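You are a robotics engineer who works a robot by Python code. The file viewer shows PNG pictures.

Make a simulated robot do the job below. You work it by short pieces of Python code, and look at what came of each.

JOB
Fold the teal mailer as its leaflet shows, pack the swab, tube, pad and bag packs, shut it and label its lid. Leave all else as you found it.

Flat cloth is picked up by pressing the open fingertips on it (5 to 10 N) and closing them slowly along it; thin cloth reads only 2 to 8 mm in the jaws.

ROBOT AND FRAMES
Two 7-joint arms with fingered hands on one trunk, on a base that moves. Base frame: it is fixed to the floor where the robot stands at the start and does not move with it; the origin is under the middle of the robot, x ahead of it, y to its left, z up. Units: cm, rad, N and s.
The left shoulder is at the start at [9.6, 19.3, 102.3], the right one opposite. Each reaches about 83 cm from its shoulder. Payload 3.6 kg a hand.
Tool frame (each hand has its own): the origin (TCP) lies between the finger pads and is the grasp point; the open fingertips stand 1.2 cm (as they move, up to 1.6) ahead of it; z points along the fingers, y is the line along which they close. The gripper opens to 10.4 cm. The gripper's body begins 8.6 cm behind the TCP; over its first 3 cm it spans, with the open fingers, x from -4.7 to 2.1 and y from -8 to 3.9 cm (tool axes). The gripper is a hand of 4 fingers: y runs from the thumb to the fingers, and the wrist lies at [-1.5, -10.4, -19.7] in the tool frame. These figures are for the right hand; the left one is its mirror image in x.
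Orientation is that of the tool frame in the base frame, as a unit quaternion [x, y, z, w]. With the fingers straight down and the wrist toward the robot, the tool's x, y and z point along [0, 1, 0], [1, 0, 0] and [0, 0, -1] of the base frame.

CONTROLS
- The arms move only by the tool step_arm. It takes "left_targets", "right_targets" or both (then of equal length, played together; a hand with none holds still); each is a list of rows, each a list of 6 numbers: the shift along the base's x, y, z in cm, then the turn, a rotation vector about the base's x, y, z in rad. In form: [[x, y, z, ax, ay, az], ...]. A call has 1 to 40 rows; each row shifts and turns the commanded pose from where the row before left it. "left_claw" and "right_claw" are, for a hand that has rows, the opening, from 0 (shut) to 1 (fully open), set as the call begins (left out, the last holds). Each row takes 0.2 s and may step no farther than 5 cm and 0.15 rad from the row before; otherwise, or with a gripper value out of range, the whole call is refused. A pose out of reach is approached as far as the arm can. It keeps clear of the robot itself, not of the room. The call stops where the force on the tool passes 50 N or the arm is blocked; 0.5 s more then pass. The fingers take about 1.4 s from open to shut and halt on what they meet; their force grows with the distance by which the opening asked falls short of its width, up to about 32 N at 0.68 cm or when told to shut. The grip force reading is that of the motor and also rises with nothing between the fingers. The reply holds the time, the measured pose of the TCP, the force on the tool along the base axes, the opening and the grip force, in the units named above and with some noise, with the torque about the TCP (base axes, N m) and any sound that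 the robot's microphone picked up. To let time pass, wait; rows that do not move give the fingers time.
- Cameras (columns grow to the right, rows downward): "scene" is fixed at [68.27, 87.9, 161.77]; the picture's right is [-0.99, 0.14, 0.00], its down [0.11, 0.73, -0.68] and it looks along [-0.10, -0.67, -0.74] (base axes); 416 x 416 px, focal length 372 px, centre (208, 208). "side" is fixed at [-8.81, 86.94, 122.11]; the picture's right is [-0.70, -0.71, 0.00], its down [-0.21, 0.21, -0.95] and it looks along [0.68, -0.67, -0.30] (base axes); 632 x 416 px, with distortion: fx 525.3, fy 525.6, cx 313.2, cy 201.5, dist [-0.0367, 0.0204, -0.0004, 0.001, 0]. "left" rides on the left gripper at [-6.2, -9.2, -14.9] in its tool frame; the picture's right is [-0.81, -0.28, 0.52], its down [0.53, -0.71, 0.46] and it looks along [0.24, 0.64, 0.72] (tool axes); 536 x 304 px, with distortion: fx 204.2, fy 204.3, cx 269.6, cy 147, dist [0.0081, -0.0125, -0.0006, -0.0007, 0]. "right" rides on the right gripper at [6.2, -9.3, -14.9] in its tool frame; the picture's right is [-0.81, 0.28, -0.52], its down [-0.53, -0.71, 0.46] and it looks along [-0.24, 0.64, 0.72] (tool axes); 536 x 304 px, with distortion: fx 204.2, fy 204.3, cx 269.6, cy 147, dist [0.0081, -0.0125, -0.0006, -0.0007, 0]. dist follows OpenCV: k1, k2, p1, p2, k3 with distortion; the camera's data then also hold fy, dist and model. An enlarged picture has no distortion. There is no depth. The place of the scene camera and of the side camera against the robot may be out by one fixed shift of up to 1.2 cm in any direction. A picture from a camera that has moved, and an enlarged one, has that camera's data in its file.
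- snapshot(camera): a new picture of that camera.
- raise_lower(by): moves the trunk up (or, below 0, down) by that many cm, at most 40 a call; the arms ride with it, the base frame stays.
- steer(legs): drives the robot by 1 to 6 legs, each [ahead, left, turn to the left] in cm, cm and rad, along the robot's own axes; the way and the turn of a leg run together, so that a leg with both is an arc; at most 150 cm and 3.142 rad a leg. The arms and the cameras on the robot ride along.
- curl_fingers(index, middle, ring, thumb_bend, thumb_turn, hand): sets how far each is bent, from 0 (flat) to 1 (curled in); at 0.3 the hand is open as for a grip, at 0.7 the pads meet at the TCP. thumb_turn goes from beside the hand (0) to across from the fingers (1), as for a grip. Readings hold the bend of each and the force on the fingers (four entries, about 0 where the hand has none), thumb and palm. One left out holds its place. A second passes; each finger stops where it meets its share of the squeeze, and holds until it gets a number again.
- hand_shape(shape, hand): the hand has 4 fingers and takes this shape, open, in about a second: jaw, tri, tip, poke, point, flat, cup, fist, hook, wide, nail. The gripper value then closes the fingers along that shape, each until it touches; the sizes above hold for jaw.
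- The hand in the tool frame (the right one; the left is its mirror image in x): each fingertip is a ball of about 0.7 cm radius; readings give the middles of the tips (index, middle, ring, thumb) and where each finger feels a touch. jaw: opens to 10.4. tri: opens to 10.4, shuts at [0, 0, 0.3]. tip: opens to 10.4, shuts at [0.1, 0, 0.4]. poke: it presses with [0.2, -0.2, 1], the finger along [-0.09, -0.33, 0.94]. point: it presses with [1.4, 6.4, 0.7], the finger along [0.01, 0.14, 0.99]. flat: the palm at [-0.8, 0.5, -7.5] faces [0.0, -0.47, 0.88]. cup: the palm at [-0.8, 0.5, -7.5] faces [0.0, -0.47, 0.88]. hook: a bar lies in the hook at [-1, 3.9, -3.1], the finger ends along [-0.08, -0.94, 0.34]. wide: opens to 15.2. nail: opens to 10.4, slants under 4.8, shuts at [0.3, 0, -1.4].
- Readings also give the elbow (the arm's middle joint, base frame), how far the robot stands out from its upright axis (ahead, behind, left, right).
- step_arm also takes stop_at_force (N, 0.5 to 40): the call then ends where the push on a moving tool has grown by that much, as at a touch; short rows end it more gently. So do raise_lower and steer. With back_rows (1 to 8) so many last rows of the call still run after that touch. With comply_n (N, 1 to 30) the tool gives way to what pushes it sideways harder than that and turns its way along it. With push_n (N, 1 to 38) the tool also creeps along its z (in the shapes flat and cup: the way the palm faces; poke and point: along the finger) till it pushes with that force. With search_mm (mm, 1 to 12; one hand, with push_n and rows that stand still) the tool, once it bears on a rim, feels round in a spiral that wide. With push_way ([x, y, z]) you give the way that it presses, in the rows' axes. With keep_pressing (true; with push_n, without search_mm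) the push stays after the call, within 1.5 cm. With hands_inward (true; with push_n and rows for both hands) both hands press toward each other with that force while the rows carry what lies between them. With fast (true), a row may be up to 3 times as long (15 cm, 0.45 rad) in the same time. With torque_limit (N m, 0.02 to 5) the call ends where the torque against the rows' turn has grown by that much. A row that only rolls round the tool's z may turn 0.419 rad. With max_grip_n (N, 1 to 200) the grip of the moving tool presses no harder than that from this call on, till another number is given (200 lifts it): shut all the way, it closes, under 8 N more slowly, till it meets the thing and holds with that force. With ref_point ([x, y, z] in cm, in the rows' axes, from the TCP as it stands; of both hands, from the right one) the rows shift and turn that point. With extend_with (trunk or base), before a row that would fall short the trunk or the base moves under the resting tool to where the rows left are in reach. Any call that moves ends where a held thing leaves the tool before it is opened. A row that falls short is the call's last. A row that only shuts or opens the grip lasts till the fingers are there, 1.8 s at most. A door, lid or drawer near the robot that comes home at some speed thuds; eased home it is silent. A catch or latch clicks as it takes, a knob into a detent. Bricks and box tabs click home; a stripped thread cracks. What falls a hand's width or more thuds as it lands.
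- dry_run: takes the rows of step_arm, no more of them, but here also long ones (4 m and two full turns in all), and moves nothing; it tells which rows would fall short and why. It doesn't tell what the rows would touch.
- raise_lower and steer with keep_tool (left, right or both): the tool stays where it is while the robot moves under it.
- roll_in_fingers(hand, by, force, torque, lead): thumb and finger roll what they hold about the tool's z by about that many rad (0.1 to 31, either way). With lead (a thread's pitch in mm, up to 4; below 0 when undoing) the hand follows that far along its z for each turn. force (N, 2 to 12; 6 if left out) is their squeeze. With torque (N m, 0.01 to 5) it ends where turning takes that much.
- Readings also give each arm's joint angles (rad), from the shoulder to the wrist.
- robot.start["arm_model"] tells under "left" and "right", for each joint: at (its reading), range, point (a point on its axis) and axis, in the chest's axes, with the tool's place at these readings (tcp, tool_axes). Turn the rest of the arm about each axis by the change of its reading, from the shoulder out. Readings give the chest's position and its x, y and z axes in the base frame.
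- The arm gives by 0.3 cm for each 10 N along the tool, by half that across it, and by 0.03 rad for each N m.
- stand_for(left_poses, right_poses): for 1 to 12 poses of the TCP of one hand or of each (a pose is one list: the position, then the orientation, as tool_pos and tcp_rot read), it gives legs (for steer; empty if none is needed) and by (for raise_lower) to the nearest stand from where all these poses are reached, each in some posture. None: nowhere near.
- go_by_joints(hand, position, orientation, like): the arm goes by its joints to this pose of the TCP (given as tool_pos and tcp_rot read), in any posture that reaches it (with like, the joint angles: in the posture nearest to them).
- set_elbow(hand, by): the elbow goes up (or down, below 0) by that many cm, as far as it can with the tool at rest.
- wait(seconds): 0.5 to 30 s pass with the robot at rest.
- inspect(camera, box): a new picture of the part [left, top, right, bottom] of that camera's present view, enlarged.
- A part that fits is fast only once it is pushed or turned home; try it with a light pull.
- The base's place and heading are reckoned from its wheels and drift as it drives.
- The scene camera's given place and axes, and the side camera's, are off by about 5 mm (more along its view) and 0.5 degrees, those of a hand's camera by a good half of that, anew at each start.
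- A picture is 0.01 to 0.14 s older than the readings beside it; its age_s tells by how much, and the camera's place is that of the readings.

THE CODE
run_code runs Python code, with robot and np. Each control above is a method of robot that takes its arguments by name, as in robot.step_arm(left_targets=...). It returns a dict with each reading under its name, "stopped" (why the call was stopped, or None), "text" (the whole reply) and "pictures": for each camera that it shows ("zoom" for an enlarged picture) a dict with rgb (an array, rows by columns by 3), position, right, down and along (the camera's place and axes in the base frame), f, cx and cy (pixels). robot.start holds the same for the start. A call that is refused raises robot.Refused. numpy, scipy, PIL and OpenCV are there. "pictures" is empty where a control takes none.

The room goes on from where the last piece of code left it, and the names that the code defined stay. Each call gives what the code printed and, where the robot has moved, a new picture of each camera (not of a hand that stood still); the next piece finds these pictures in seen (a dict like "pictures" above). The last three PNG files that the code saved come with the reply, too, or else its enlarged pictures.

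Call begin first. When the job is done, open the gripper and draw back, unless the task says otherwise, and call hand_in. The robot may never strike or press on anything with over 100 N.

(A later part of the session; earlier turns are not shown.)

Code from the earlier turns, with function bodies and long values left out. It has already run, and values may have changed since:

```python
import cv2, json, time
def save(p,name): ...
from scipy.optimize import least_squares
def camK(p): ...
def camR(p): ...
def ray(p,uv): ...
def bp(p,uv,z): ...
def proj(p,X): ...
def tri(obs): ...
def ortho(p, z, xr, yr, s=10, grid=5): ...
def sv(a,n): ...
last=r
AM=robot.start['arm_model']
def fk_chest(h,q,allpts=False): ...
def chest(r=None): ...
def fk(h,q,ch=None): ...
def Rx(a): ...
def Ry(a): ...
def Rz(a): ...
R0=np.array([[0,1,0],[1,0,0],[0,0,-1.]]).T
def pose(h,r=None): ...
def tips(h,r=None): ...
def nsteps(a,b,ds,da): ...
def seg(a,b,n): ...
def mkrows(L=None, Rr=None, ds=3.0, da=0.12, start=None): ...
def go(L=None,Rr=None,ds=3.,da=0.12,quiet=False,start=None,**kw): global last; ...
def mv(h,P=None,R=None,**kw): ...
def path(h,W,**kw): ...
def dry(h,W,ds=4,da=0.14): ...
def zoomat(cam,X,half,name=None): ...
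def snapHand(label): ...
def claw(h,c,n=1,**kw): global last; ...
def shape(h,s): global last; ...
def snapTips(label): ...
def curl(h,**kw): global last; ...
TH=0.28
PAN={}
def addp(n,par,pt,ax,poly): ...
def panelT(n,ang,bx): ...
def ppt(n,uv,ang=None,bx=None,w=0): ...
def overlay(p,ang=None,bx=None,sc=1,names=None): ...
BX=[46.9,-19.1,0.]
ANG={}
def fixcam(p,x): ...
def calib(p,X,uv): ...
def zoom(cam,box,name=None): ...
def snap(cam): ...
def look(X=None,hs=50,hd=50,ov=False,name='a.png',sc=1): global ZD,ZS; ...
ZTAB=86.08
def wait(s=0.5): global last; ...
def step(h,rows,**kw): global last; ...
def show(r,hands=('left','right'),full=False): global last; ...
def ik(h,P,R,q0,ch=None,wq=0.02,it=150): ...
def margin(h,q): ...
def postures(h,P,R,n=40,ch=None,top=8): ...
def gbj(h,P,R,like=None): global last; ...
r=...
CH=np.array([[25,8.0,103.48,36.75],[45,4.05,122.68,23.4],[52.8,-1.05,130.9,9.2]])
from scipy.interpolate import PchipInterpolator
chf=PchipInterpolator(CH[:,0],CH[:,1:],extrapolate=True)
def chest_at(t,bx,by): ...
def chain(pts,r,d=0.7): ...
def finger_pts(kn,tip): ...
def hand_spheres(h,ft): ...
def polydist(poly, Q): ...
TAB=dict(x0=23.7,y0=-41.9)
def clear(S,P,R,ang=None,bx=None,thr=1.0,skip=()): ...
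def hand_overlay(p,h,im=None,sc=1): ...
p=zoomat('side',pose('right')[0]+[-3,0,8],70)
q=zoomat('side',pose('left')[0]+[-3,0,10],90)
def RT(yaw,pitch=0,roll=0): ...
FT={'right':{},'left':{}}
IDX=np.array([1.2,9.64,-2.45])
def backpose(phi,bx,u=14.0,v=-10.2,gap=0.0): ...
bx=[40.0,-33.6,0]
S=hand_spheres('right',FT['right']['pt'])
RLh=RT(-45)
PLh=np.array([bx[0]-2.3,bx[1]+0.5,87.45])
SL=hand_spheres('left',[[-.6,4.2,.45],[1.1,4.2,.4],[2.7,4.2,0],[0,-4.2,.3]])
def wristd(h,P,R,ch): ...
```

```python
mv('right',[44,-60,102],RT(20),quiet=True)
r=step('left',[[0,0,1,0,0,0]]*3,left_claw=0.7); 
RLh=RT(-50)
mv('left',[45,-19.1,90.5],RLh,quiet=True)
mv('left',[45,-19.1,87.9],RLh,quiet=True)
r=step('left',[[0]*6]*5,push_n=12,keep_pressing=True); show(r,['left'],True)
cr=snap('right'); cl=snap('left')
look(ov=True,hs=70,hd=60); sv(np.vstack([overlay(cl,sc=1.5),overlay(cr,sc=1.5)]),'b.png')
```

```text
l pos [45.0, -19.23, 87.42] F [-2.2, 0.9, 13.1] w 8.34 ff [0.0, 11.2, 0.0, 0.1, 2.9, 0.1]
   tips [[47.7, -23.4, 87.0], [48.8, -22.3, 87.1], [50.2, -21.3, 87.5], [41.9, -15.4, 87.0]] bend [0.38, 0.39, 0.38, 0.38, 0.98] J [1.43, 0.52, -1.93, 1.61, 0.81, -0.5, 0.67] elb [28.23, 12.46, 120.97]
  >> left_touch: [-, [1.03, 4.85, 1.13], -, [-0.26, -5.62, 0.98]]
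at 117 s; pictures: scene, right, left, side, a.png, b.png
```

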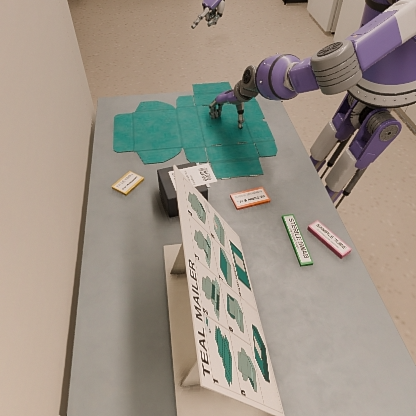

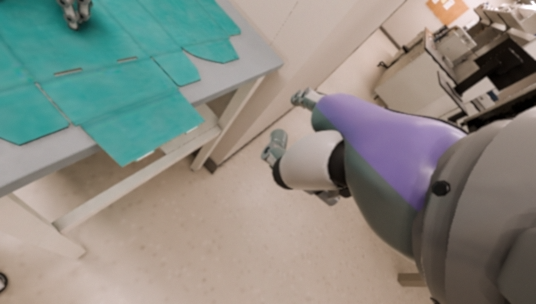

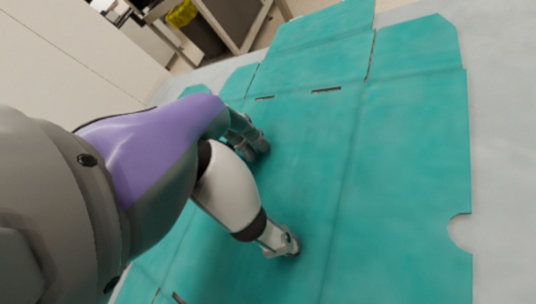

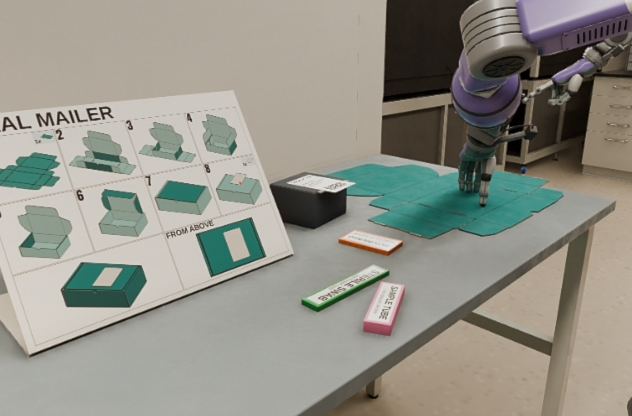

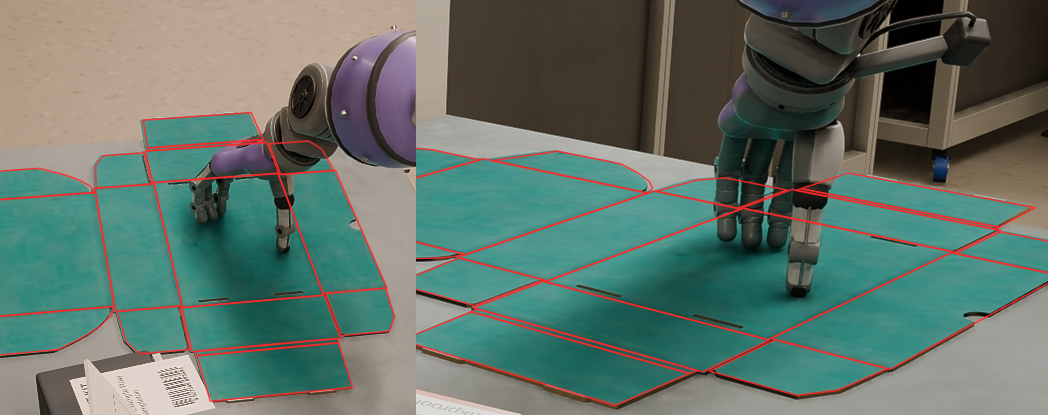

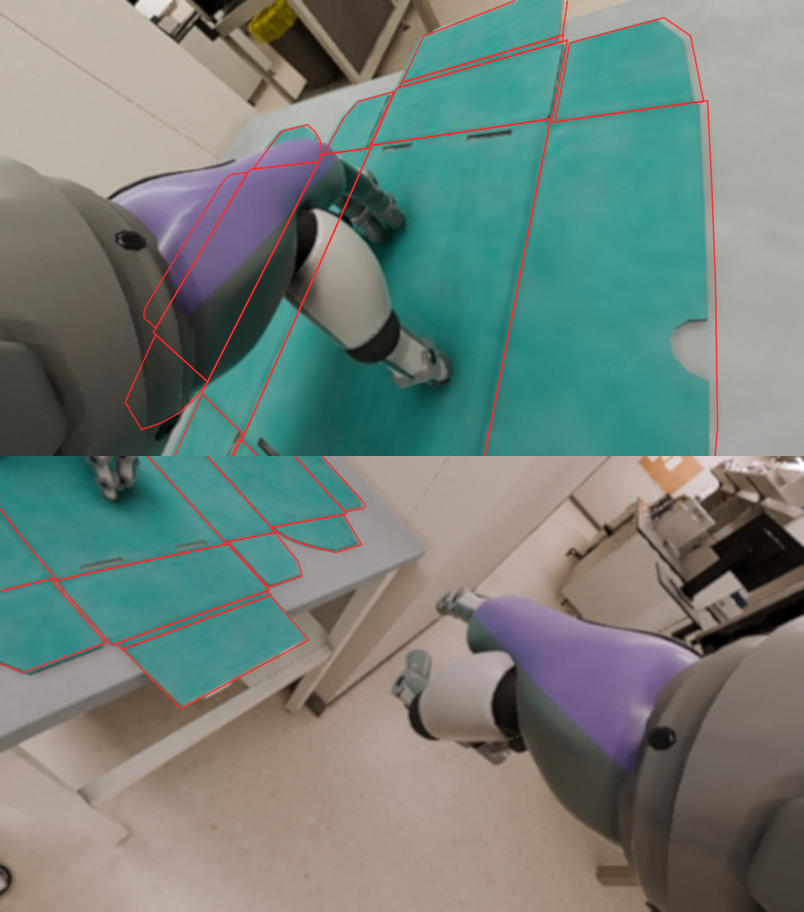

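```python
r=step('left',[[-6.9/20,-14.5/20,0,0,0,0]]*20+[[0]*6]*2,push_n=10,keep_pressing=True); show(r,['left'],True)
BX=[40.1,-33.6,0]
cr=snap('right'); cl=snap('left')
look(ov=True,hs=70,hd=60)
```

```text
l pos [38.11, -33.46, 87.44] F [2.5, 2.6, 9.8] w 8.27 ff [0.0, 8.4, 0.0, 0.0, 1.4, 0.0]
   tips [[40.8, -37.6, 87.0], [42.2, -36.6, 87.1], [43.4, -35.5, 87.5], [34.9, -29.7, 87.0]] bend [0.38, 0.37, 0.38, 0.39, 0.98] J [1.26, 0.2, -1.78, 1.62, 0.55, -0.84, 0.92] elb [28.54, 3.0, 115.36]
  >> left_touch: [-, [0.92, 5.14, 1.19], -, [-0.32, -5.48, 1.04]]
at 122 s; pictures: scene, left, side, a.png
```

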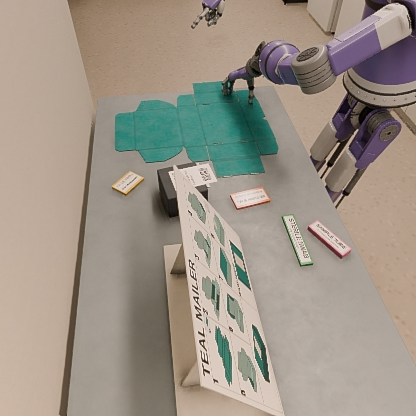

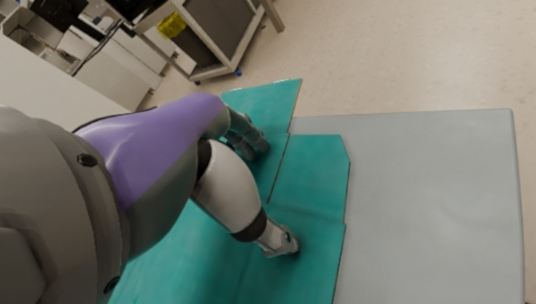

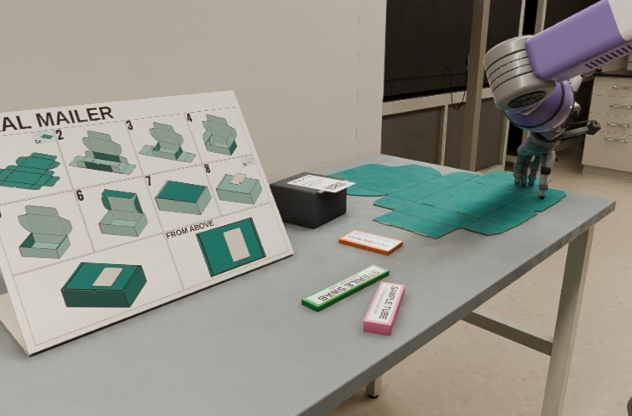

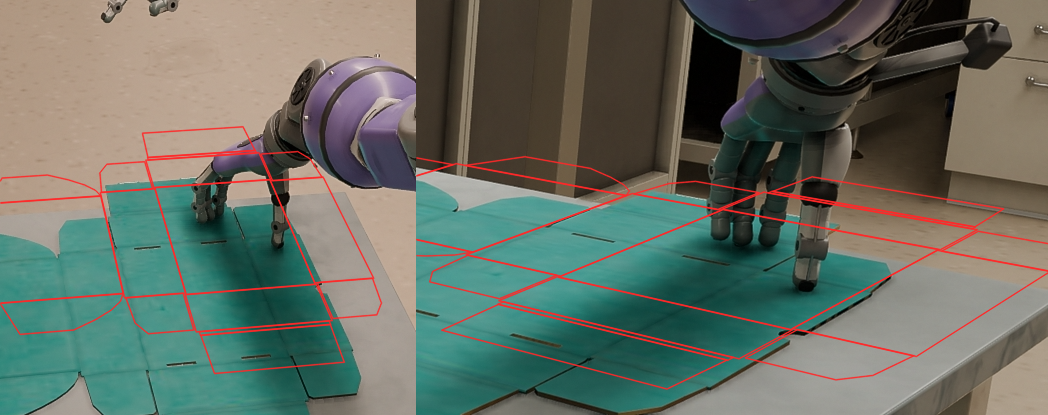

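```python
step('left',[[0,0,1,0,0,0]]*3)
curl('left',index=0.13,middle=0.1,ring=0.17,thumb_bend=0.1,thumb_turn=1); wait(0.7); print(last['left_fingertips'],last['left_bend'])
RLh=RT(-70)
mv('left',[45.0,-19.5,89.5],RLh,quiet=True)
mv('left',[45.0,-19.5,87.0],RLh,quiet=True,ds=1)
r=step('left',[[0]*6]*5,push_n=10,keep_pressing=True); show(r,['left'],True); print(r['left_fingertips'])
BX=[46.4,-19.7,0]
c0=snap('left')
r=step('left',[[-0.35,-0.7,0,0,0,0]]*5+[[0]*6]*2,push_n=10,keep_pressing=True); show(r,['left'],True)
c1=snap('left'); sv(np.vstack([overlay(c0),overlay(c1)]),'b.png')
```

```text
[[-0.94, 8.18, -0.93], [1.1, 9.17, -0.73], [2.86, 7.76, -0.72], [-0.15, -7.37, -0.45]] [0.12, 0.1, 0.17, 0.14, 0.95]
l pos [45.28, -19.67, 86.07] F [-1.1, 0.6, 8.2] w 14.38 ff [0.0, 1.4, 1.5, 0.0, 5.6, 0.0]
   tips [[47.2, -27.7, 87.0], [49.4, -28.0, 86.9], [50.8, -26.0, 86.7], [43.4, -12.3, 86.8]] bend [0.12, 0.1, 0.17, 0.1, 1.0] J [1.46, 0.45, -1.98, 1.42, 1.6, -0.39, -0.32] elb [29.18, 10.53, 121.34]
  >> left_touch: [-, [1.08, 9.15, -0.15], [3.02, 7.84, -0.22], [0.75, -7.62, -0.11]]
[[-0.94, 8.18, -0.93], [1.01, 9.18, -0.83], [3.02, 7.84, -0.69], [0.72, -7.59, -0.7]]
l pos [43.62, -22.86, 86.13] F [2.3, 3.0, 9.8] w 14.33 ff [0.0, 2.1, 1.3, 0.1, 6.2, 0.0]
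   tips [[45.5, -30.9, 87.0], [47.8, -31.3, 87.0], [49.1, -29.1, 86.9], [42.0, -15.6, 86.9]] bend [0.12, 0.1, 0.17, 0.1, 1.0] J [1.47, 0.38, -2.01, 1.46, 1.39, -0.38, -0.06] elb [30.1, 8.66, 121.58]
  >> left_touch: [-, [0.98, 9.29, -0.25], [2.98, 7.72, -0.12], [0.85, -7.46, -0.04]]
at 131 s; pictures: scene, left, side, b.png
```

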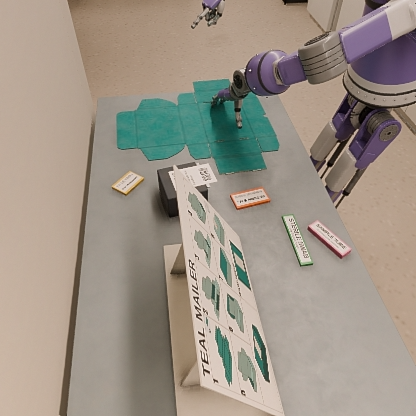

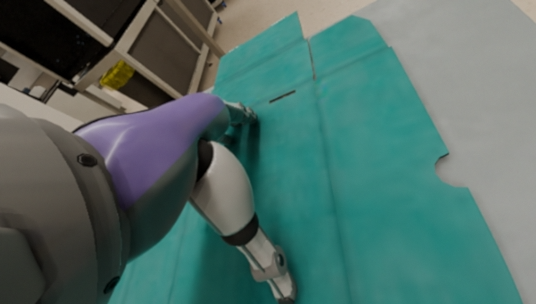

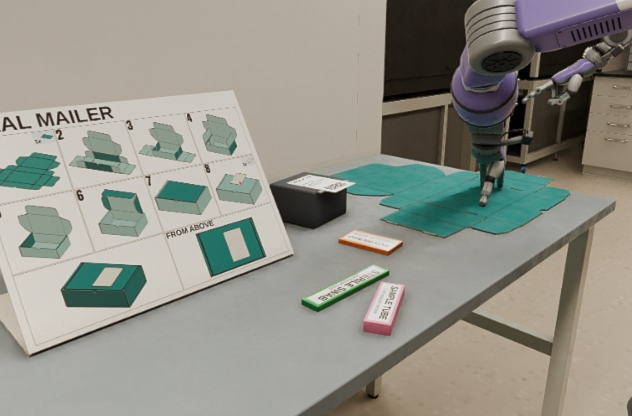

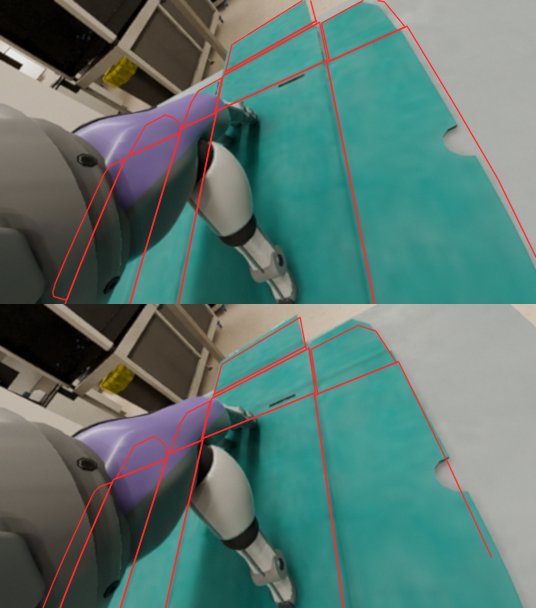

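```python
from scipy.ndimage import map_coordinates, gaussian_filter
def teal(p):
    if '_t' not in p:
        a=p['rgb'].astype(float); p['_t']=gaussian_filter(np.clip(((a[...,1]-a[...,0])/(a[...,1]+a[...,0]+20))/0.3,0,1),0.7)
    return p['_t']
EDG={}
for n,pn in PAN.items():
    X=pn['poly']; c=X.mean(0); L=[]
    for i in range(len(X)):
        a,b=X[i],X[(i+1)%len(X)]; l=np.linalg.norm(b-a); k=max(1,int(l/0.9))
        nn=np.array([(b-a)[1],-(b-a)[0],0])/l; nn*=np.sign(nn@((a+b)/2-c))
        for j in range(k):
            m=a+(b-a)*(j+.5)/k
            if n=='F' and abs(m[1])<1.6 and m[0]<-15: continue
            L.append(np.r_[m,nn,(b-a)/l])
    EDG[n]=np.array(L)
def fit(pics,free=(),ang=None,bx=None,posefree=True,its=(3.0,1.5,0.8,0.5),verbose=True,skip=()):
    ang=dict(ANG if ang is None else ang); bx=list(BX if bx is None else bx)
    def unpack(x):
        a=dict(ang); a.update(dict(zip(free,x[3:]))); return a,(list(x[:3]) if posefree else bx)
    x=np.array(bx+[ang.get(k,0) for k in free],float); x0=x.copy()
    names=[n for n in PAN if n not in skip]
    def world(x):
        a,b=unpack(x); W=[];N=[];T=[]
        for n in names:
            R,t=panelT(n,a,b); E=EDG[n]; W.append(E[:,:3]@R.T+t); N.append(E[:,3:6]@R.T); T.append(E[:,6:]@R.T)
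        return np.vstack(W),np.vstack(N),np.vstack(T)
    for rad in its:
        W,N,T=world(x); obs=[]
        for p in pics:
            tm=teal(p); Xc=(W-p['position'])@camR(p).T; ok=(Xc[:,2]>3)&((Xc[:,0]**2+Xc[:,1]**2)<2.5*Xc[:,2]**2)
            uv=proj(p,W); tt=proj(p,W+0.05*T)-uv; tt/=np.linalg.norm(tt,axis=1)[:,None]+1e-9; nn=np.c_[tt[:,1],-tt[:,0]]
            nn*=np.sign(((proj(p,W+0.05*N)-uv)*nn).sum(1))[:,None]
            ppc=p['f']/np.maximum(Xc[:,2],1); ok&=(uv[:,0]>3)&(uv[:,1]>3)&(uv[:,0]<tm.shape[1]-4)&(uv[:,1]<tm.shape[0]-4)
            s=np.linspace(-1,1,41)[None,:]*np.maximum(rad*ppc,3)[:,None]
            Q=uv[:,None,:]+s[...,None]*nn[:,None,:]
            smp=lambda d: map_coordinates(tm,[(Q[...,1]+d*nn[:,None,1]),(Q[...,0]+d*nn[:,None,0])],order=1,mode='nearest')
            g=smp(-1.5)-smp(1.5)
            dark=map_coordinates(p['rgb'].astype(float).max(2),[(Q[...,1]+4*nn[:,None,1]),(Q[...,0]+4*nn[:,None,0])],order=1,mode='nearest')
            k=np.argmax(g,1); i=np.arange(len(k)); ok&=(g[i,k]>0.3)&(k>0)&(k<40)&(smp(5)[i,k]<0.25)
            obs.append((p,np.where(ok)[0],Q[i,k][ok],nn[ok],ppc[ok]))
        def res(x):
            W,_,_=world(x)
            return np.concatenate([((proj(p,W[ix])-q)*nn).sum(1)/pc for p,ix,q,nn,pc in obs if len(ix)]+[(x-x0)*0.002])
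        s=least_squares(res,x,loss='cauchy',f_scale=max(0.1,rad*0.15)); x=s.x
    a,b=unpack(x)
    if verbose: print('fit bx',np.round(b,2),{k:round(float(a[k]),1) for k in free},'n',[len(o[1]) for o in obs],'med',round(float(np.median(np.abs(s.fun))),2))
    return a,[float(v) for v in b]
look(hs=90,hd=75)
fit([c0]);fit([c1]); fit([ZS]); fit([ZD]); _,BX=fit([c1,ZS,ZD]); print(pose('left')[0])
```

```text
fit bx [ 46.78 -19.51   0.68] {} n [67] med 0.03
fit bx [ 46.17 -20.79   1.5 ] {} n [71] med 0.04
fit bx [ 46.09 -21.27   1.6 ] {} n [183] med 0.07
fit bx [ 46.15 -21.44   1.71] {} n [169] med 0.05
fit bx [ 46.13 -21.28   1.62] {} n [72, 182, 172] med 0.07
[ 43.62 -22.86  86.13]
at 131 s; pictures: a.png
```

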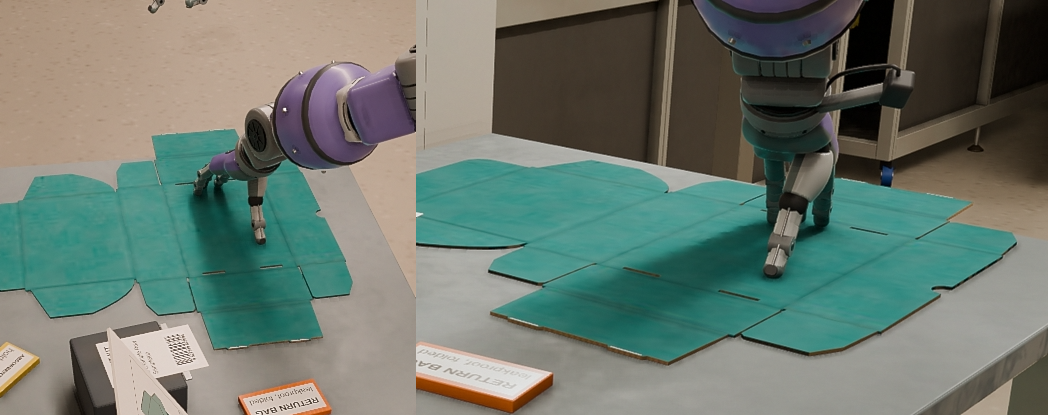

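```python
step('left',[[0,0,1.5,0,0,0]]*3)
go(L=[([46,-2,100],RT(-50))],Rr=[([48,-55,100],RT(50,30))],quiet=True)
shape('right','jaw')
r=robot.steer(legs=[[0,-12,0]]); show(r,full=False); print(r['robot x, y, heading'])
r=robot.raise_lower(by=-22,keep_tool='both'); show(r,full=True); print(r['chest position'],r['trunk travel left (down, up)'])
Pg=ppt('Ir',(1,-25.3))+[0,0,-TH/2]; Rg=RT(90+BX[2],88)
print(Pg,dry('right',[(Pg+[0,-12,6],RT(90,60)),(Pg+[0,-7,0],Rg),(Pg,Rg),(Pg+[-6,-12.3,0],Rg)]))
cl=snap('left');cr=snap('right');look(hs=90,hd=75); fit([cl]);fit([cr]); fit([ZS]); fit([ZD]);
```

```text
l pos [45.95, -14.09, 99.95] F [-0.1, -0.1, 1.4] w 14.04 ff [0.0, 0.0, 0.1, 0.0, 0.1, 0.1]
r pos [47.86, -66.96, 100.07] F [0.8, 0.4, -0.1] w 9.72 ff [0.0, 0.0, 0.0, 0.0, 0.0, 0.0]
[0.27, -32.01, 0.003]
l pos [45.97, -14.15, 99.94] F [-0.2, 0.1, 0.8] w 14.04 ff [0.1, 0.1, 0.1, 0.0, 0.0, 0.1]
   tips [[50.5, -21.0, 100.9], [52.7, -20.5, 100.6], [53.2, -18.1, 100.6], [41.8, -8.2, 100.4]] bend [0.12, 0.1, 0.17, 0.16, 1.0] J [2.1, 1.19, -1.79, 2.08, 1.53, -0.8, 0.03] elb [20.14, 15.19, 123.31]
r pos [47.88, -66.93, 100.11] F [0.3, -0.1, 0.0] w 9.72 ff [0.0, 0.0, 0.0, 0.0, 0.0, 0.0]
   tips [[50.9, -62.5, 102.8], [52.2, -63.6, 102.8], [53.2, -64.7, 103.1], [44.7, -70.9, 97.1]] bend [0.3, 0.3, 0.3, 0.35, 0.97] J [0.36, 1.46, -0.17, 1.65, 2.64, -0.76, -1.44] elb [8.74, -82.14, 118.27]
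[3.95, -31.94, 122.77] [-44.8, 8.9]
[ 47.84 -46.55  86.22] right hand would fall short: row 2, 3, 4 (row 2: joint 6 at its end (1 is at the shoulder); short by 7.6 cm and 0.471 rad; the last pose is in reach with the trunk moved by -15.0 cm; with extend_with the robot looks for a place from which the rows are in reach)
right fingertips at the last pose, as now bent (base frame): [[41.2, -58.3, 92.1], [42.9, -58.1, 92.1], [44.5, -58.5, 92.2], [41.9, -58.9, 80.3]]
fit bx [ 46.18 -21.09   1.29] {} n [139] med 0.1
fit bx [ 45.87 -21.83   1.85] {} n [207] med 0.18
fit bx [ 46.07 -21.31   1.61] {} n [180] med 0.07
fit bx [ 46.12 -21.43   1.73] {} n [182] med 0.03
at 142 s; pictures: scene, right, left, side, a.png
```

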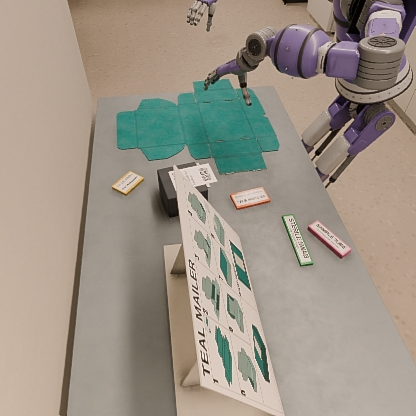

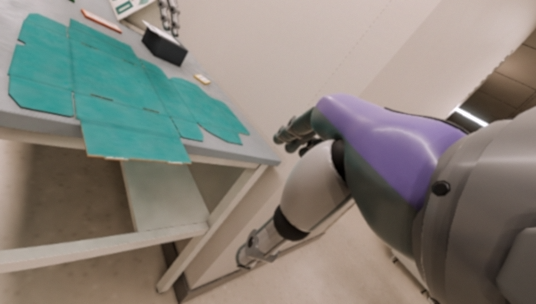

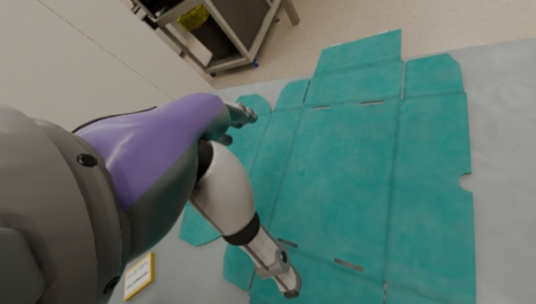

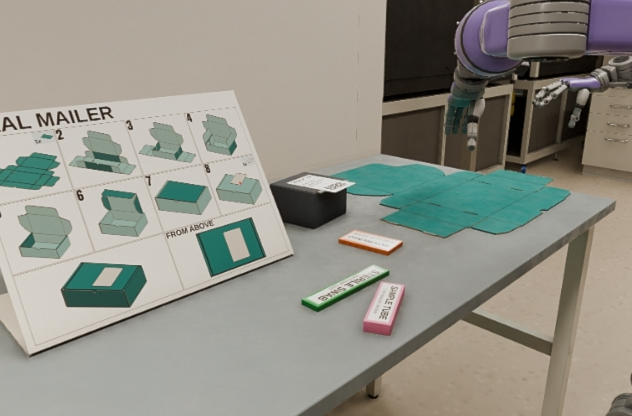

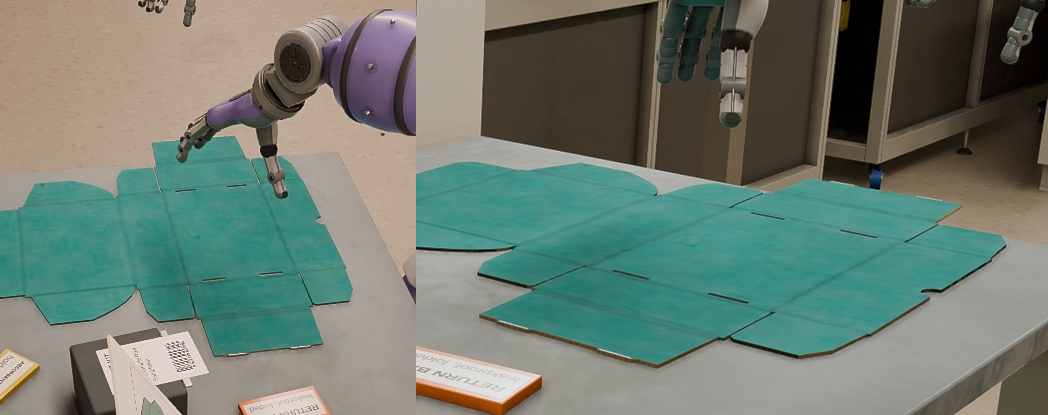

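```python
print(r['text'][-400:])
def track(h,poses,q0,ch=None):
    q=np.array(q0);out=[]
    for P,R in poses:
        q,e,el=ik(h,np.array(P,float),R,q,ch); out.append((round(e,3),round(margin(h,q),2),q.copy(),el))
    return out
def best(h,P,R,ch=None,n=14):
    rng=np.array(AM[h]['range']); out=[]; rs=np.random.RandomState(1)
    for i in range(n):
        q,e,el=ik(h,np.array(P,float),R,rng[:,0]+(rng[:,1]-rng[:,0])*(0.1+0.8*rs.rand(7)),ch,it=50)
        if e<2e-3: out.append((round(margin(h,q),2),q,el))
    out.sort(key=lambda a:-a[0]); return out[0] if out else None
for t in (45,32,25):
    ch=chest_at(t,0.27,-32)
    for yaw,roll in ((90,0),(55,0),(90,180),(55,180)):
        R=RT(yaw,90,roll); print(t,yaw,roll,best('right',[42,-47,86.2],R,ch), best('right',[36,-59.5,86.2],R,ch))
for t in (32,25):
    ch=chest_at(t,0.27,-32)
    for phi in (0,60,120): print('back',t,phi,best('right',*backpose(phi,[40,-33.6,0]),ch))
```

```text
[0.363, 1.463, -0.169, 1.646, 2.642, -0.763, -1.443]
right_elbow: [8.74, -82.14, 118.27]
right hand out of reach, approached as far as the arm can: row 1
trunk travel left (down, up): [-44.8, 8.9]
robot x, y, heading: [0.27, -32.03, 0.003]
stands out: [54.3, 26.0, 54.0, 59.8]
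chest position: [3.95, -31.94, 122.77]
chest axes: [[0.919, 0.001, -0.3943], [-0.0011, 1.0, 0.0], [0.3943, 0.0004, 0.919]]
45 90 0 None None
45 55 0 (0.52, array([ 0.39,  0.38, -0.19,  1.09, -0.29,  1.49,  0.8 ]), array([  8.5 , -62.39,  92.69])) (0.24, array([ 0.36,  0.72, -0.46,  0.94,  0.12,  1.77,  0.7 ]), array([  7.67, -70.9 ,  97.52]))
45 90 180 (0.88, array([ 0.7 ,  0.95, -0.63,  1.63,  1.9 , -1.12,  1.66]), array([ 13.98, -75.72, 103.94])) (0.71, array([ 0.36,  1.18, -0.37,  1.54,  2.15, -1.24,  1.31]), array([  8.3 , -79.7 , 108.91]))
45 55 180 (0.46, array([ 0.48,  1.18, -0.76,  2.05, -1.83,  0.33, -0.53]), array([  9.19, -79.34, 108.31])) (0.57, array([-0.12,  0.55,  0.45,  1.95,  1.54, -1.23,  1.88]), array([ -4.77, -68.61,  98.19]))
32 90 0 (0.44, array([ 0.76,  0.66, -0.37,  1.38, -0.22,  1.57,  1.3 ]), array([ 15.96, -69.55,  84.22])) (0.14, array([ 0.57,  0.82, -0.15,  1.28, -0.11,  1.87,  1.36]), array([ 11.44, -73.86,  87.18]))
32 55 0 (0.72, array([ 0.54,  1.01, -0.68,  1.8 ,  0.46,  1.15,  0.34]), array([ 10.48, -76.69,  90.5 ])) (0.61, array([ 0.06,  0.71,  0.2 ,  1.66, -0.02,  1.4 ,  0.98]), array([ -0.22, -72.04,  87.36]))
32 90 180 (0.49, array([ 0.69,  0.9 , -0.06,  2.02,  1.8 , -1.45,  2.06]), array([ 13.88, -75.55,  89.52])) (0.49, array([ 0.15,  2.08, -0.45,  1.91,  0.05,  0.96, -2.42]), array([ 17.81, -79.14, 120.29]))
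32 55 180 (0.07, array([ 0.28,  0.68,  0.23,  2.45,  1.27, -1.23,  2.64]), array([  4.46, -71.37,  85.25])) (0.22, array([ 0.2 ,  2.28, -0.83,  2.3 , -2.08, -0.73,  0.03]), array([ 18.52, -76.36, 125.12]))
25 90 0 (0.61, array([ 0.75,  0.75, -0.29,  1.62, -0.15,  1.4 ,  1.38]), array([ 15.25, -71.94,  79.36])) (0.29, array([ 0.48,  0.85,  0.07,  1.53, -0.08,  1.72,  1.51]), array([  9.49, -74.76,  81.55]))
25 55 0 (0.49, array([ 0.35,  0.21,  0.29,  2.03, -0.67,  1.09,  1.48]), array([  3.71, -58.44,  72.41])) (0.63, array([ 0.16,  0.42,  0.56,  1.89, -0.33,  1.32,  1.45]), array([ -0.83, -65.46,  76.48]))
25 90 180 (0.41, array([ 0.84,  1.11, -0.12,  2.11,  1.99, -1.35,  2.16]), array([ 15.48, -79.07,  88.97])) (0.53, array([ 1.01,  1.88, -0.81,  1.99, -0.41,  1.13, -1.88]), array([  8.98, -81.59, 110.09]))
25 55 180 None (0.13, array([-0.09,  0.74,  0.98,  2.38,  1.86, -1.37,  2.35]), array([ -3.17, -74.17,  85.34]))
back 32 0 (0.49, array([ 1.37,  0.65, -0.74,  0.88, -0.78,  1.51,  1.37]), array([ 28.81, -68.64,  91.46]))
back 32 60 (0.55, array([ 1.45,  0.83, -0.79,  1.23, -0.85,  1.46,  1.63]), array([ 27.53, -72.98,  95.41]))
back 32 120 (0.7, array([ 1.67,  1.09, -1.14,  1.57, -0.77,  1.31,  1.7 ]), array([ 24.46, -77.79, 101.77]))
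back 25 0 (0.58, array([ 1.42,  0.78, -0.75,  1.13, -0.71,  1.42,  1.54]), array([ 27.96, -71.78,  87.  ]))
back 25 60 (0.59, array([ 1.63,  0.94, -0.9 ,  1.35, -0.73,  1.41,  1.74]), array([ 27.89, -75.04,  92.7 ]))
back 25 120 (0.7, array([ 1.98,  1.16, -1.33,  1.64, -0.65,  1.31,  1.77]), array([ 24.77, -78.69,  99.53]))
at 142 s; pictures: none, as the robot has not moved
```

```python
q,e,el=ik('right',np.array([48,-66,100.]),RT(65,55),[0.9,1.0,-0.6,1.7,-0.3,1.2,1.3]); print(q,e,el)
r=gbj('right',[48,-66,100],RT(65,55),q); show(r,['right'],True)
mv('left',[48,-20,96],RT(-50),quiet=True)
r=robot.raise_lower(by=-16,keep_tool='both'); show(r,full=True); print(r['chest position'],r['trunk travel left (down, up)'])
Pg=ppt('Ir',(1,-25.3))+[0,0,-TH/2]; Rg=RT(80+BX[2],88)
print(Pg,dry('right',[(Pg+[0,-12,6],RT(80,70)),(Pg+[0,-7,0],Rg),(Pg,Rg),(Pg+[-6,-12.3,0],Rg)]))
```

```text
[ 0.77  1.17 -0.51  1.19 -0.21  1.32  1.32] 5.079758363116635e-06 [ 13.04 -79.38 110.35]
r pos [47.83, -66.0, 100.04] F [0.1, 0.6, 0.3] w 9.72 ff [0.0, 0.0, 0.0, 0.0, 0.2, 0.0]
   tips [[48.9, -62.5, 104.7], [50.5, -63.1, 104.7], [51.7, -64.0, 104.9], [46.5, -69.1, 95.2]] bend [0.3, 0.3, 0.3, 0.35, 0.97] J [0.77, 1.18, -0.51, 1.2, -0.2, 1.32, 1.32] elb [13.05, -79.17, 110.4]
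l pos [48.04, -19.78, 96.08] F [-0.9, 0.3, -0.2] w 14.04 ff [0.1, 0.0, 0.0, 0.0, 0.0, 0.0]
   tips [[52.6, -26.6, 97.0], [54.8, -26.1, 96.8], [55.3, -23.7, 96.7], [43.9, -13.8, 96.6]] bend [0.12, 0.1, 0.17, 0.16, 1.0] J [2.46, 1.03, -1.56, 2.1, 1.68, -1.08, 0.23] elb [26.44, 12.62, 110.91]
r pos [48.0, -65.98, 99.96] F [0.3, -0.3, 0.6] w 9.72 ff [0.0, 0.0, 0.0, 0.1, 0.1, 0.1]
   tips [[49.0, -62.4, 104.7], [50.6, -63.1, 104.6], [51.9, -64.0, 104.8], [46.7, -69.1, 95.1]] bend [0.3, 0.3, 0.3, 0.35, 0.97] J [0.78, 1.61, -0.32, 1.53, 0.15, 1.19, 1.4] elb [11.79, -82.47, 106.91]
[7.35, -31.9, 107.17] [-28.8, 24.9]
[ 47.84 -46.55  86.22] every row is in reach
right fingertips at the last pose, as now bent (base frame): [[41.3, -58.3, 92.1], [43.0, -58.4, 92.1], [44.5, -59.1, 92.3], [41.8, -59.0, 80.4]]
at 154 s; pictures: scene, right, left, side
```

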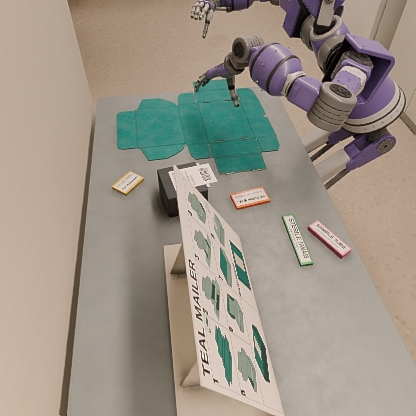

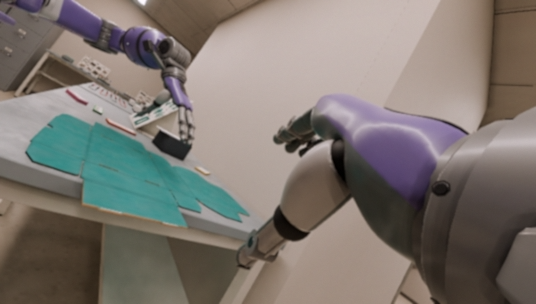

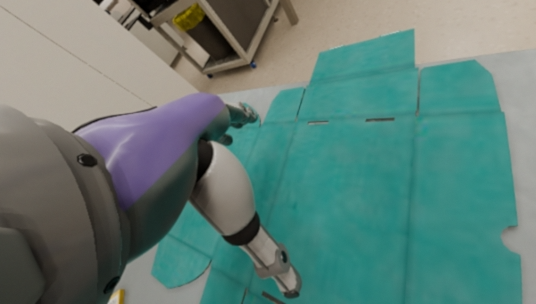

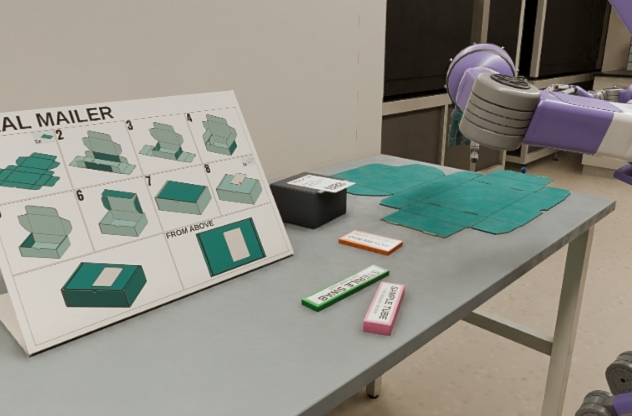

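```python
shape('right','tri')
Pg=ppt('Ir',(4,-25.3))+[0,0,-TH/2+0.1]; Rg=RT(85+BX[2],89)
path('right',[(Pg+[0,-12,6],RT(80,70)),(Pg+[0,-7,0],Rg)],right_claw=0.45)
mv('right',Pg,Rg,ds=1.5,stop_at_force=5); show(last,['right'],True)
claw('right',0.0,1,max_grip_n=15); wait(0.5); show(last,['right'],True)
look([48,-40,88],hs=60,hd=60)
```

```text
r pos [50.66, -53.46, 86.28] F [0.7, 0.6, 0.2] w 4.46 ff [0.0, 0.0, 0.0, 0.0, 0.0, 0.0]
r pos [50.83, -46.28, 86.34] F [0.0, 1.1, 0.0] w 4.46 ff [0.1, 0.0, 0.0, 0.0, 0.0, 0.0]
r pos [50.83, -46.28, 86.34] F [0.0, 1.1, 0.0] w 4.46 ff [0.1, 0.0, 0.0, 0.0, 0.0, 0.0]
   tips [[49.9, -45.8, 89.3], [51.8, -45.9, 89.4], [53.0, -51.9, 85.8], [50.9, -46.1, 83.2]] bend [0.52, 0.52, 0.95, 0.53, 1.0] J [1.08, 0.61, -0.51, 1.13, -0.18, 1.53, 1.32] elb [23.1, -67.84, 84.03]
r pos [50.8, -46.31, 86.33] F [0.8, 0.0, -1.1] w 0.0 ff [6.5, 7.3, 0.1, 0.0, 13.8, 0.1]
   tips [[49.9, -45.8, 86.9], [51.6, -46.0, 87.0], [52.9, -53.0, 86.0], [50.9, -46.1, 85.8]] bend [0.7, 0.7, 1.0, 0.7, 1.0] J [1.08, 0.61, -0.51, 1.14, -0.18, 1.53, 1.32] elb [22.99, -67.64, 83.52]
  >> right_touch: [[0.95, 0.21, 0.39], [-0.86, 0.27, 0.45], -, [-0.06, -0.2, 0.31]]
at 165 s; pictures: scene, right, side, a.png
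```

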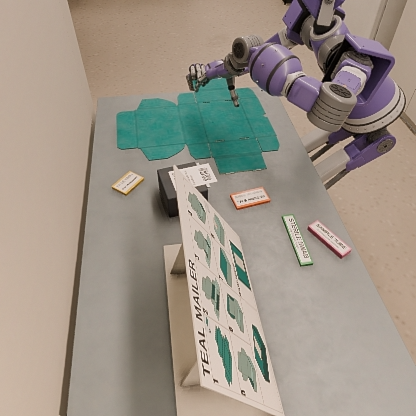

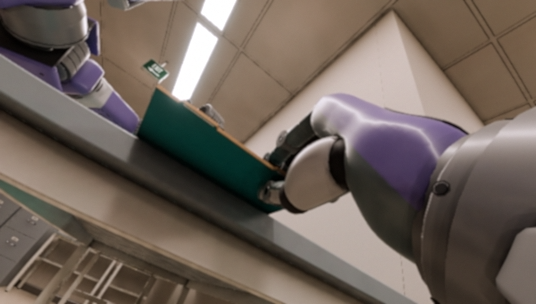

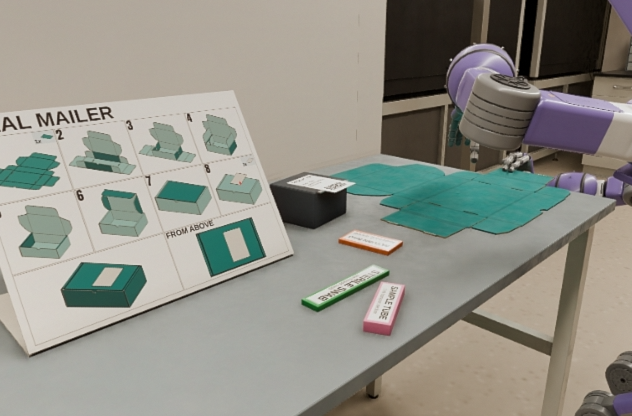

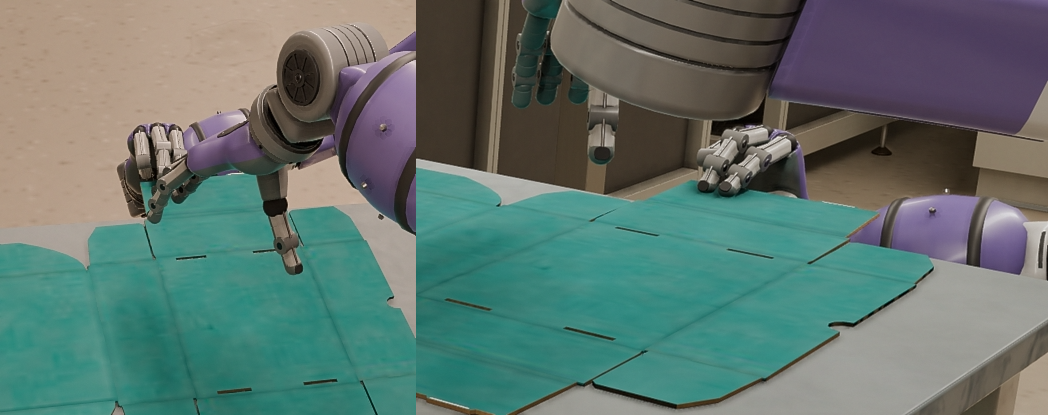

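```python
def carry(h,bx0,bx1,dz=0,**kw):
    P,R=pose(h); Rm=Rz(bx1[2]-bx0[2]); Pn=Rm@(P-[bx0[0],bx0[1],0])+[bx1[0],bx1[1],dz]
    return mv(h,Pn,Rm@R,**kw)
look(hs=90,hd=75); _,BX=fit([ZS,ZD])
tg=[43,-28,0.5]; carry('right',BX,tg,ds=0.8); BX=tg; look(hs=90,hd=75); _,BX=fit([ZS,ZD],its=(4,3,1.5,.8,.5))
tg=[40,-33.6,0]; carry('right',BX,tg,ds=0.8); BX=tg; look(hs=90,hd=75); _,BX=fit([ZS,ZD],its=(4,3,1.5,.8,.5))
look(hs=90,hd=75,ov=True)
```

```text
fit bx [ 46.09 -21.41   1.75] {} n [174, 179] med 0.07
r pos [47.35, -53.19, 86.41] F [0.4, -0.2, 0.2] w 0.0 ff [6.1, 8.5, 0.0, 0.0, 14.6, 0.1]
  >> right_touch: [[0.91, 0.29, 0.35], [-0.72, 0.14, 0.26], -, [0.0, -0.07, 0.28]]
fit bx [ 44.15 -27.87  -1.92] {} n [165, 179] med 0.08
r pos [43.93, -58.81, 86.38] F [0.0, 0.5, 1.1] w 0.0 ff [6.0, 8.7, 0.0, 0.0, 14.7, 0.0]
  >> right_touch: [[0.9, 0.22, 0.44], [-0.72, 0.22, 0.27], -, [0.02, -0.08, 0.28]]
fit bx [ 41.62 -33.37  -3.72] {} n [154, 180] med 0.09
at 169 s; pictures: scene, right, side, a.png
```

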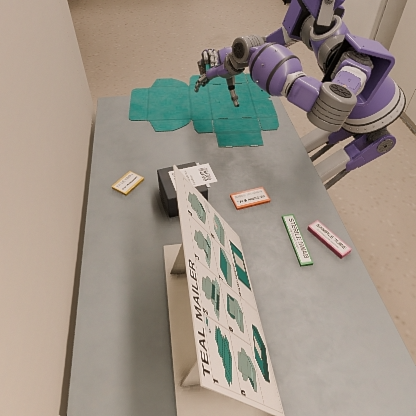

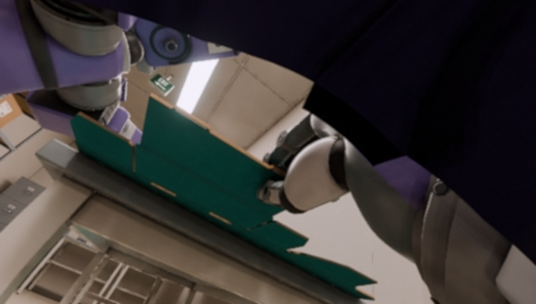

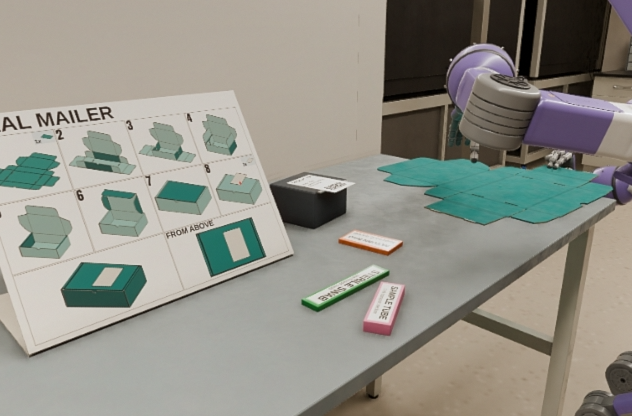

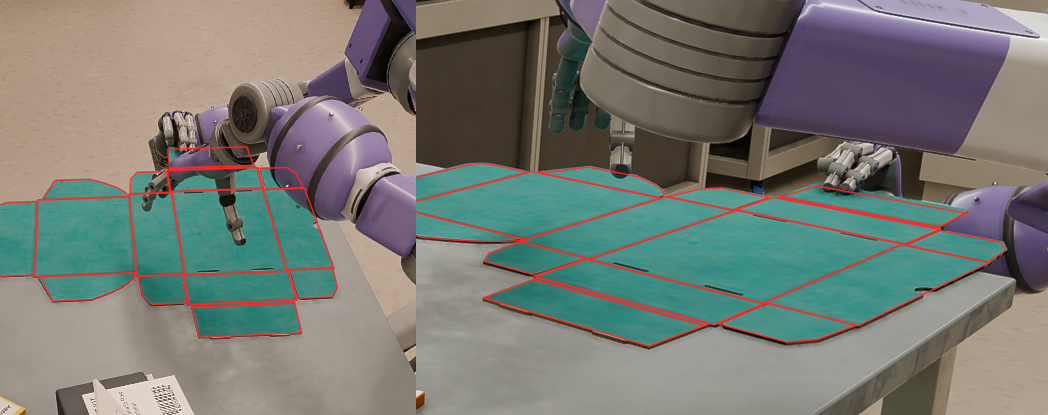

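```python
tg=[40.3,-33.8,0]; P0,R0_=pose('right'); carry('right',BX,tg,ds=0.5,da=0.03)
mv('right',None,Rz(2)@pose('right')[1],da=0.02,quiet=True)
look(hs=90,hd=75); _,BX=fit([ZS,ZD])
claw('right',0.4); P,R=pose('right'); mv('right',P+[0,-7,0],None,quiet=True)
look(hs=90,hd=75); ANG,BX=fit([ZS,ZD,snap('left')],free=('Sr',))
Ph=ppt('floor',(-2.2,-0.5)); RLh=RT(-55)
print(dry('left',[(Ph+[0,0,5],RLh),(Ph,RLh)]))
SL=hand_spheres('left',last['left_fingertips']); 
for phi in (90,110,120): print(phi,[c for c in clear(SL,Ph+[0,0,-.25],RLh,{'B':phi},BX,1.0,skip=('floor',)) if c[1]!='TABLE'])
```

```text
r pos [44.21, -58.89, 86.37] F [0.5, -1.2, 0.4] w 0.0 ff [6.3, 8.0, 0.0, 0.0, 14.4, 0.0]
  >> right_touch: [[0.86, 0.16, 0.35], [-0.86, 0.2, 0.3], -, [0.05, -0.13, 0.29]]
fit bx [ 41.6  -33.48  -2.97] {} n [154, 182] med 0.1
fit bx [ 41.56 -33.46  -3.07] {'Sr': 1.4} n [159, 183, 75] med 0.08
every row is in reach
left fingertips at the last pose, as now bent (base frame): [[43.4, -41.1, 87.3], [45.6, -40.8, 87.0], [46.3, -38.5, 87.0], [35.8, -27.7, 86.8]]
90 [('thumb', 'F', 1.0)]
110 [('thumb', 'F', 1.0)]
120 [('ring', 'B', 0.6), ('ring', 'lid', 0.6), ('thumb', 'F', 1.0), ('palm', 'lid', 0.2), ('wrist', 'lid', -1.3), ('wrist', 'T', -1.7), ('wrist', 'Dl', -0.1)]
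at 174 s; pictures: scene, right, side, a.png
```

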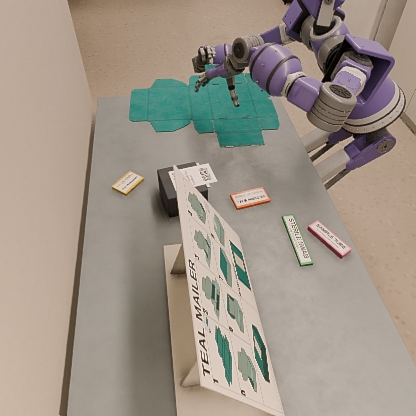

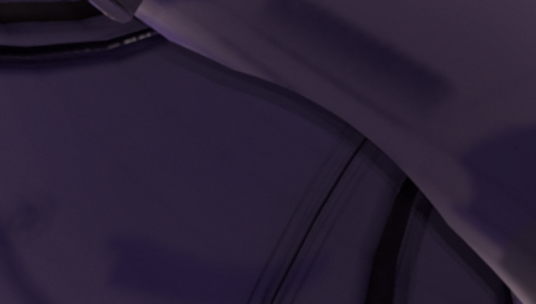

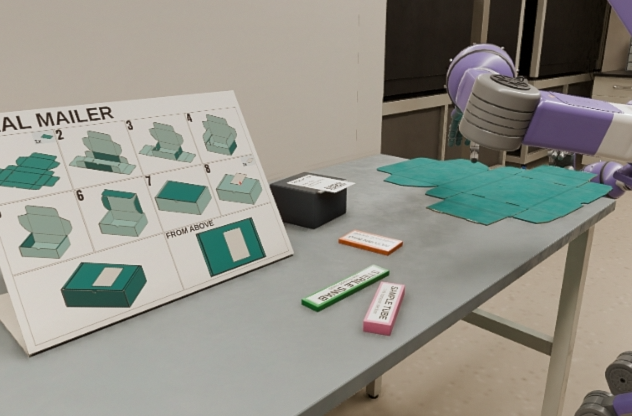

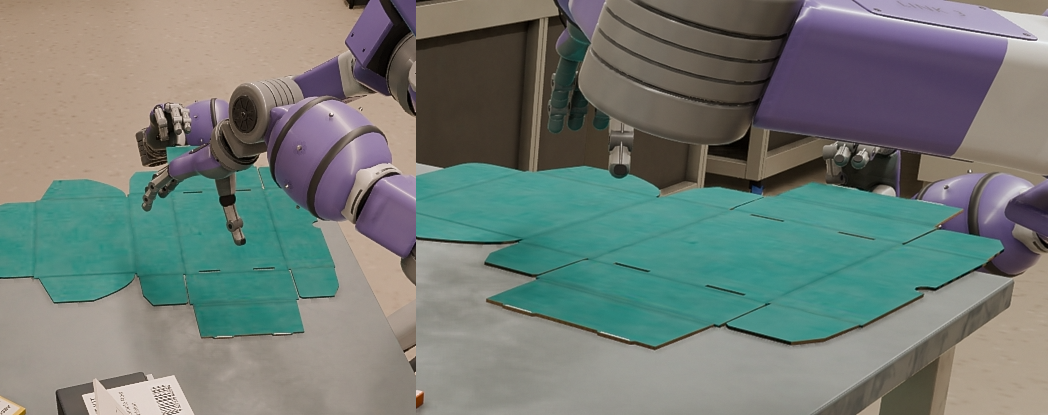

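```python
ANG={}
Ph=ppt('floor',(-2.4,1.5))
path('left',[(Ph+[0,0,6],RLh),(Ph+[0,0,0.6],RLh)],quiet=True)
r=step('left',[[0]*6]*5,push_n=12,keep_pressing=True); show(r,['left'],True)
def backpose(phi,bx,u=14.0,v=-10.4,gap=0.0):
    f=min(max(phi,0),130)/90
    R=RT(90+bx[2]+5*f,48-16*f,-30*f)
    tip=ppt('B',(u,v),{'B':phi},bx,w=-(TH+0.7+gap)); return tip-R@IDX,R
S=hand_spheres('right',FT['right']['pt'])
for phi in (0,20,45,70,90,110,125):
    P,R=backpose(phi,BX); print(phi,P,clear(S,P,R,{'B':phi},BX,0.6))
P,R=backpose(0,BX,gap=1.5)
W=[([50,-70,84],RT(88,70)),(P+[0,-18,0],R),(P,R)]+[backpose(p,BX) for p in (0,20,45,70,90,110,125)]
print(dry('right',W))
```

```text
l pos [39.4, -31.88, 86.22] F [-0.2, -2.0, 10.2] w 14.16 ff [0.1, 1.9, 0.1, 0.0, 8.7, 0.0]
   tips [[43.3, -39.1, 87.1], [45.6, -38.9, 87.0], [46.2, -36.7, 87.0], [35.6, -25.4, 86.9]] bend [0.12, 0.09, 0.17, 0.14, 1.0] J [2.31, 0.73, -1.7, 2.38, 1.15, -1.0, 0.83] elb [33.8, 6.11, 108.77]
  >> left_touch: [-, [1.13, 9.29, -0.15], -, [0.63, -7.41, 0.03]]
0 [ 55.93 -49.28  76.58] [('index', 'B', -0.4), ('index', 'eBr', -0.4), ('index', 'Dr', 0.6)]
20 [ 56.94 -49.83  79.24] [('index', 'B', -0.5), ('index', 'lid', 0.5), ('index', 'eBr', -0.5), ('index', 'Dr', 0.5)]
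45 [ 57.06 -50.38  82.53] [('index', 'B', -0.5), ('index', 'lid', 0.4), ('index', 'eBr', -0.6), ('index', 'Dr', 0.3)]
70 [ 56.06 -50.79  85.3 ] [('index', 'B', -0.4), ('index', 'lid', 0.2), ('index', 'eBr', -0.5), ('index', 'Dr', 0.1), ('palm', 'eBr', 0.6)]
90 [ 54.68 -51.04  86.89] [('index', 'B', -0.3), ('index', 'lid', 0.2), ('index', 'eBr', -0.3), ('index', 'Dr', 0.1)]
110 [ 53.03 -51.24  87.78] [('index', 'B', -0.2), ('index', 'lid', 0.2), ('index', 'eBr', -0.1), ('index', 'Dr', 0.1)]
125 [ 51.77 -51.37  87.98] [('index', 'B', -0.0), ('index', 'lid', 0.3), ('index', 'eBr', 0.0), ('index', 'Dr', 0.2), ('thumb', 'eBr', 0.3)]
right hand would fall short: row 1, 2, 3 (row 1: joint 6 at its end (1 is at the shoulder); short by 9.7 cm and 0.332 rad; another posture of the arm reaches the last pose; with extend_with the robot looks for a place from which the rows are in reach)
right fingertips at the last pose, as now bent (base frame): [[50.5, -48.8, 88.1], [51.8, -48.7, 89.2], [50.8, -54.5, 93.2], [53.1, -53.7, 86.9]]
at 177 s; pictures: scene, left, side
```

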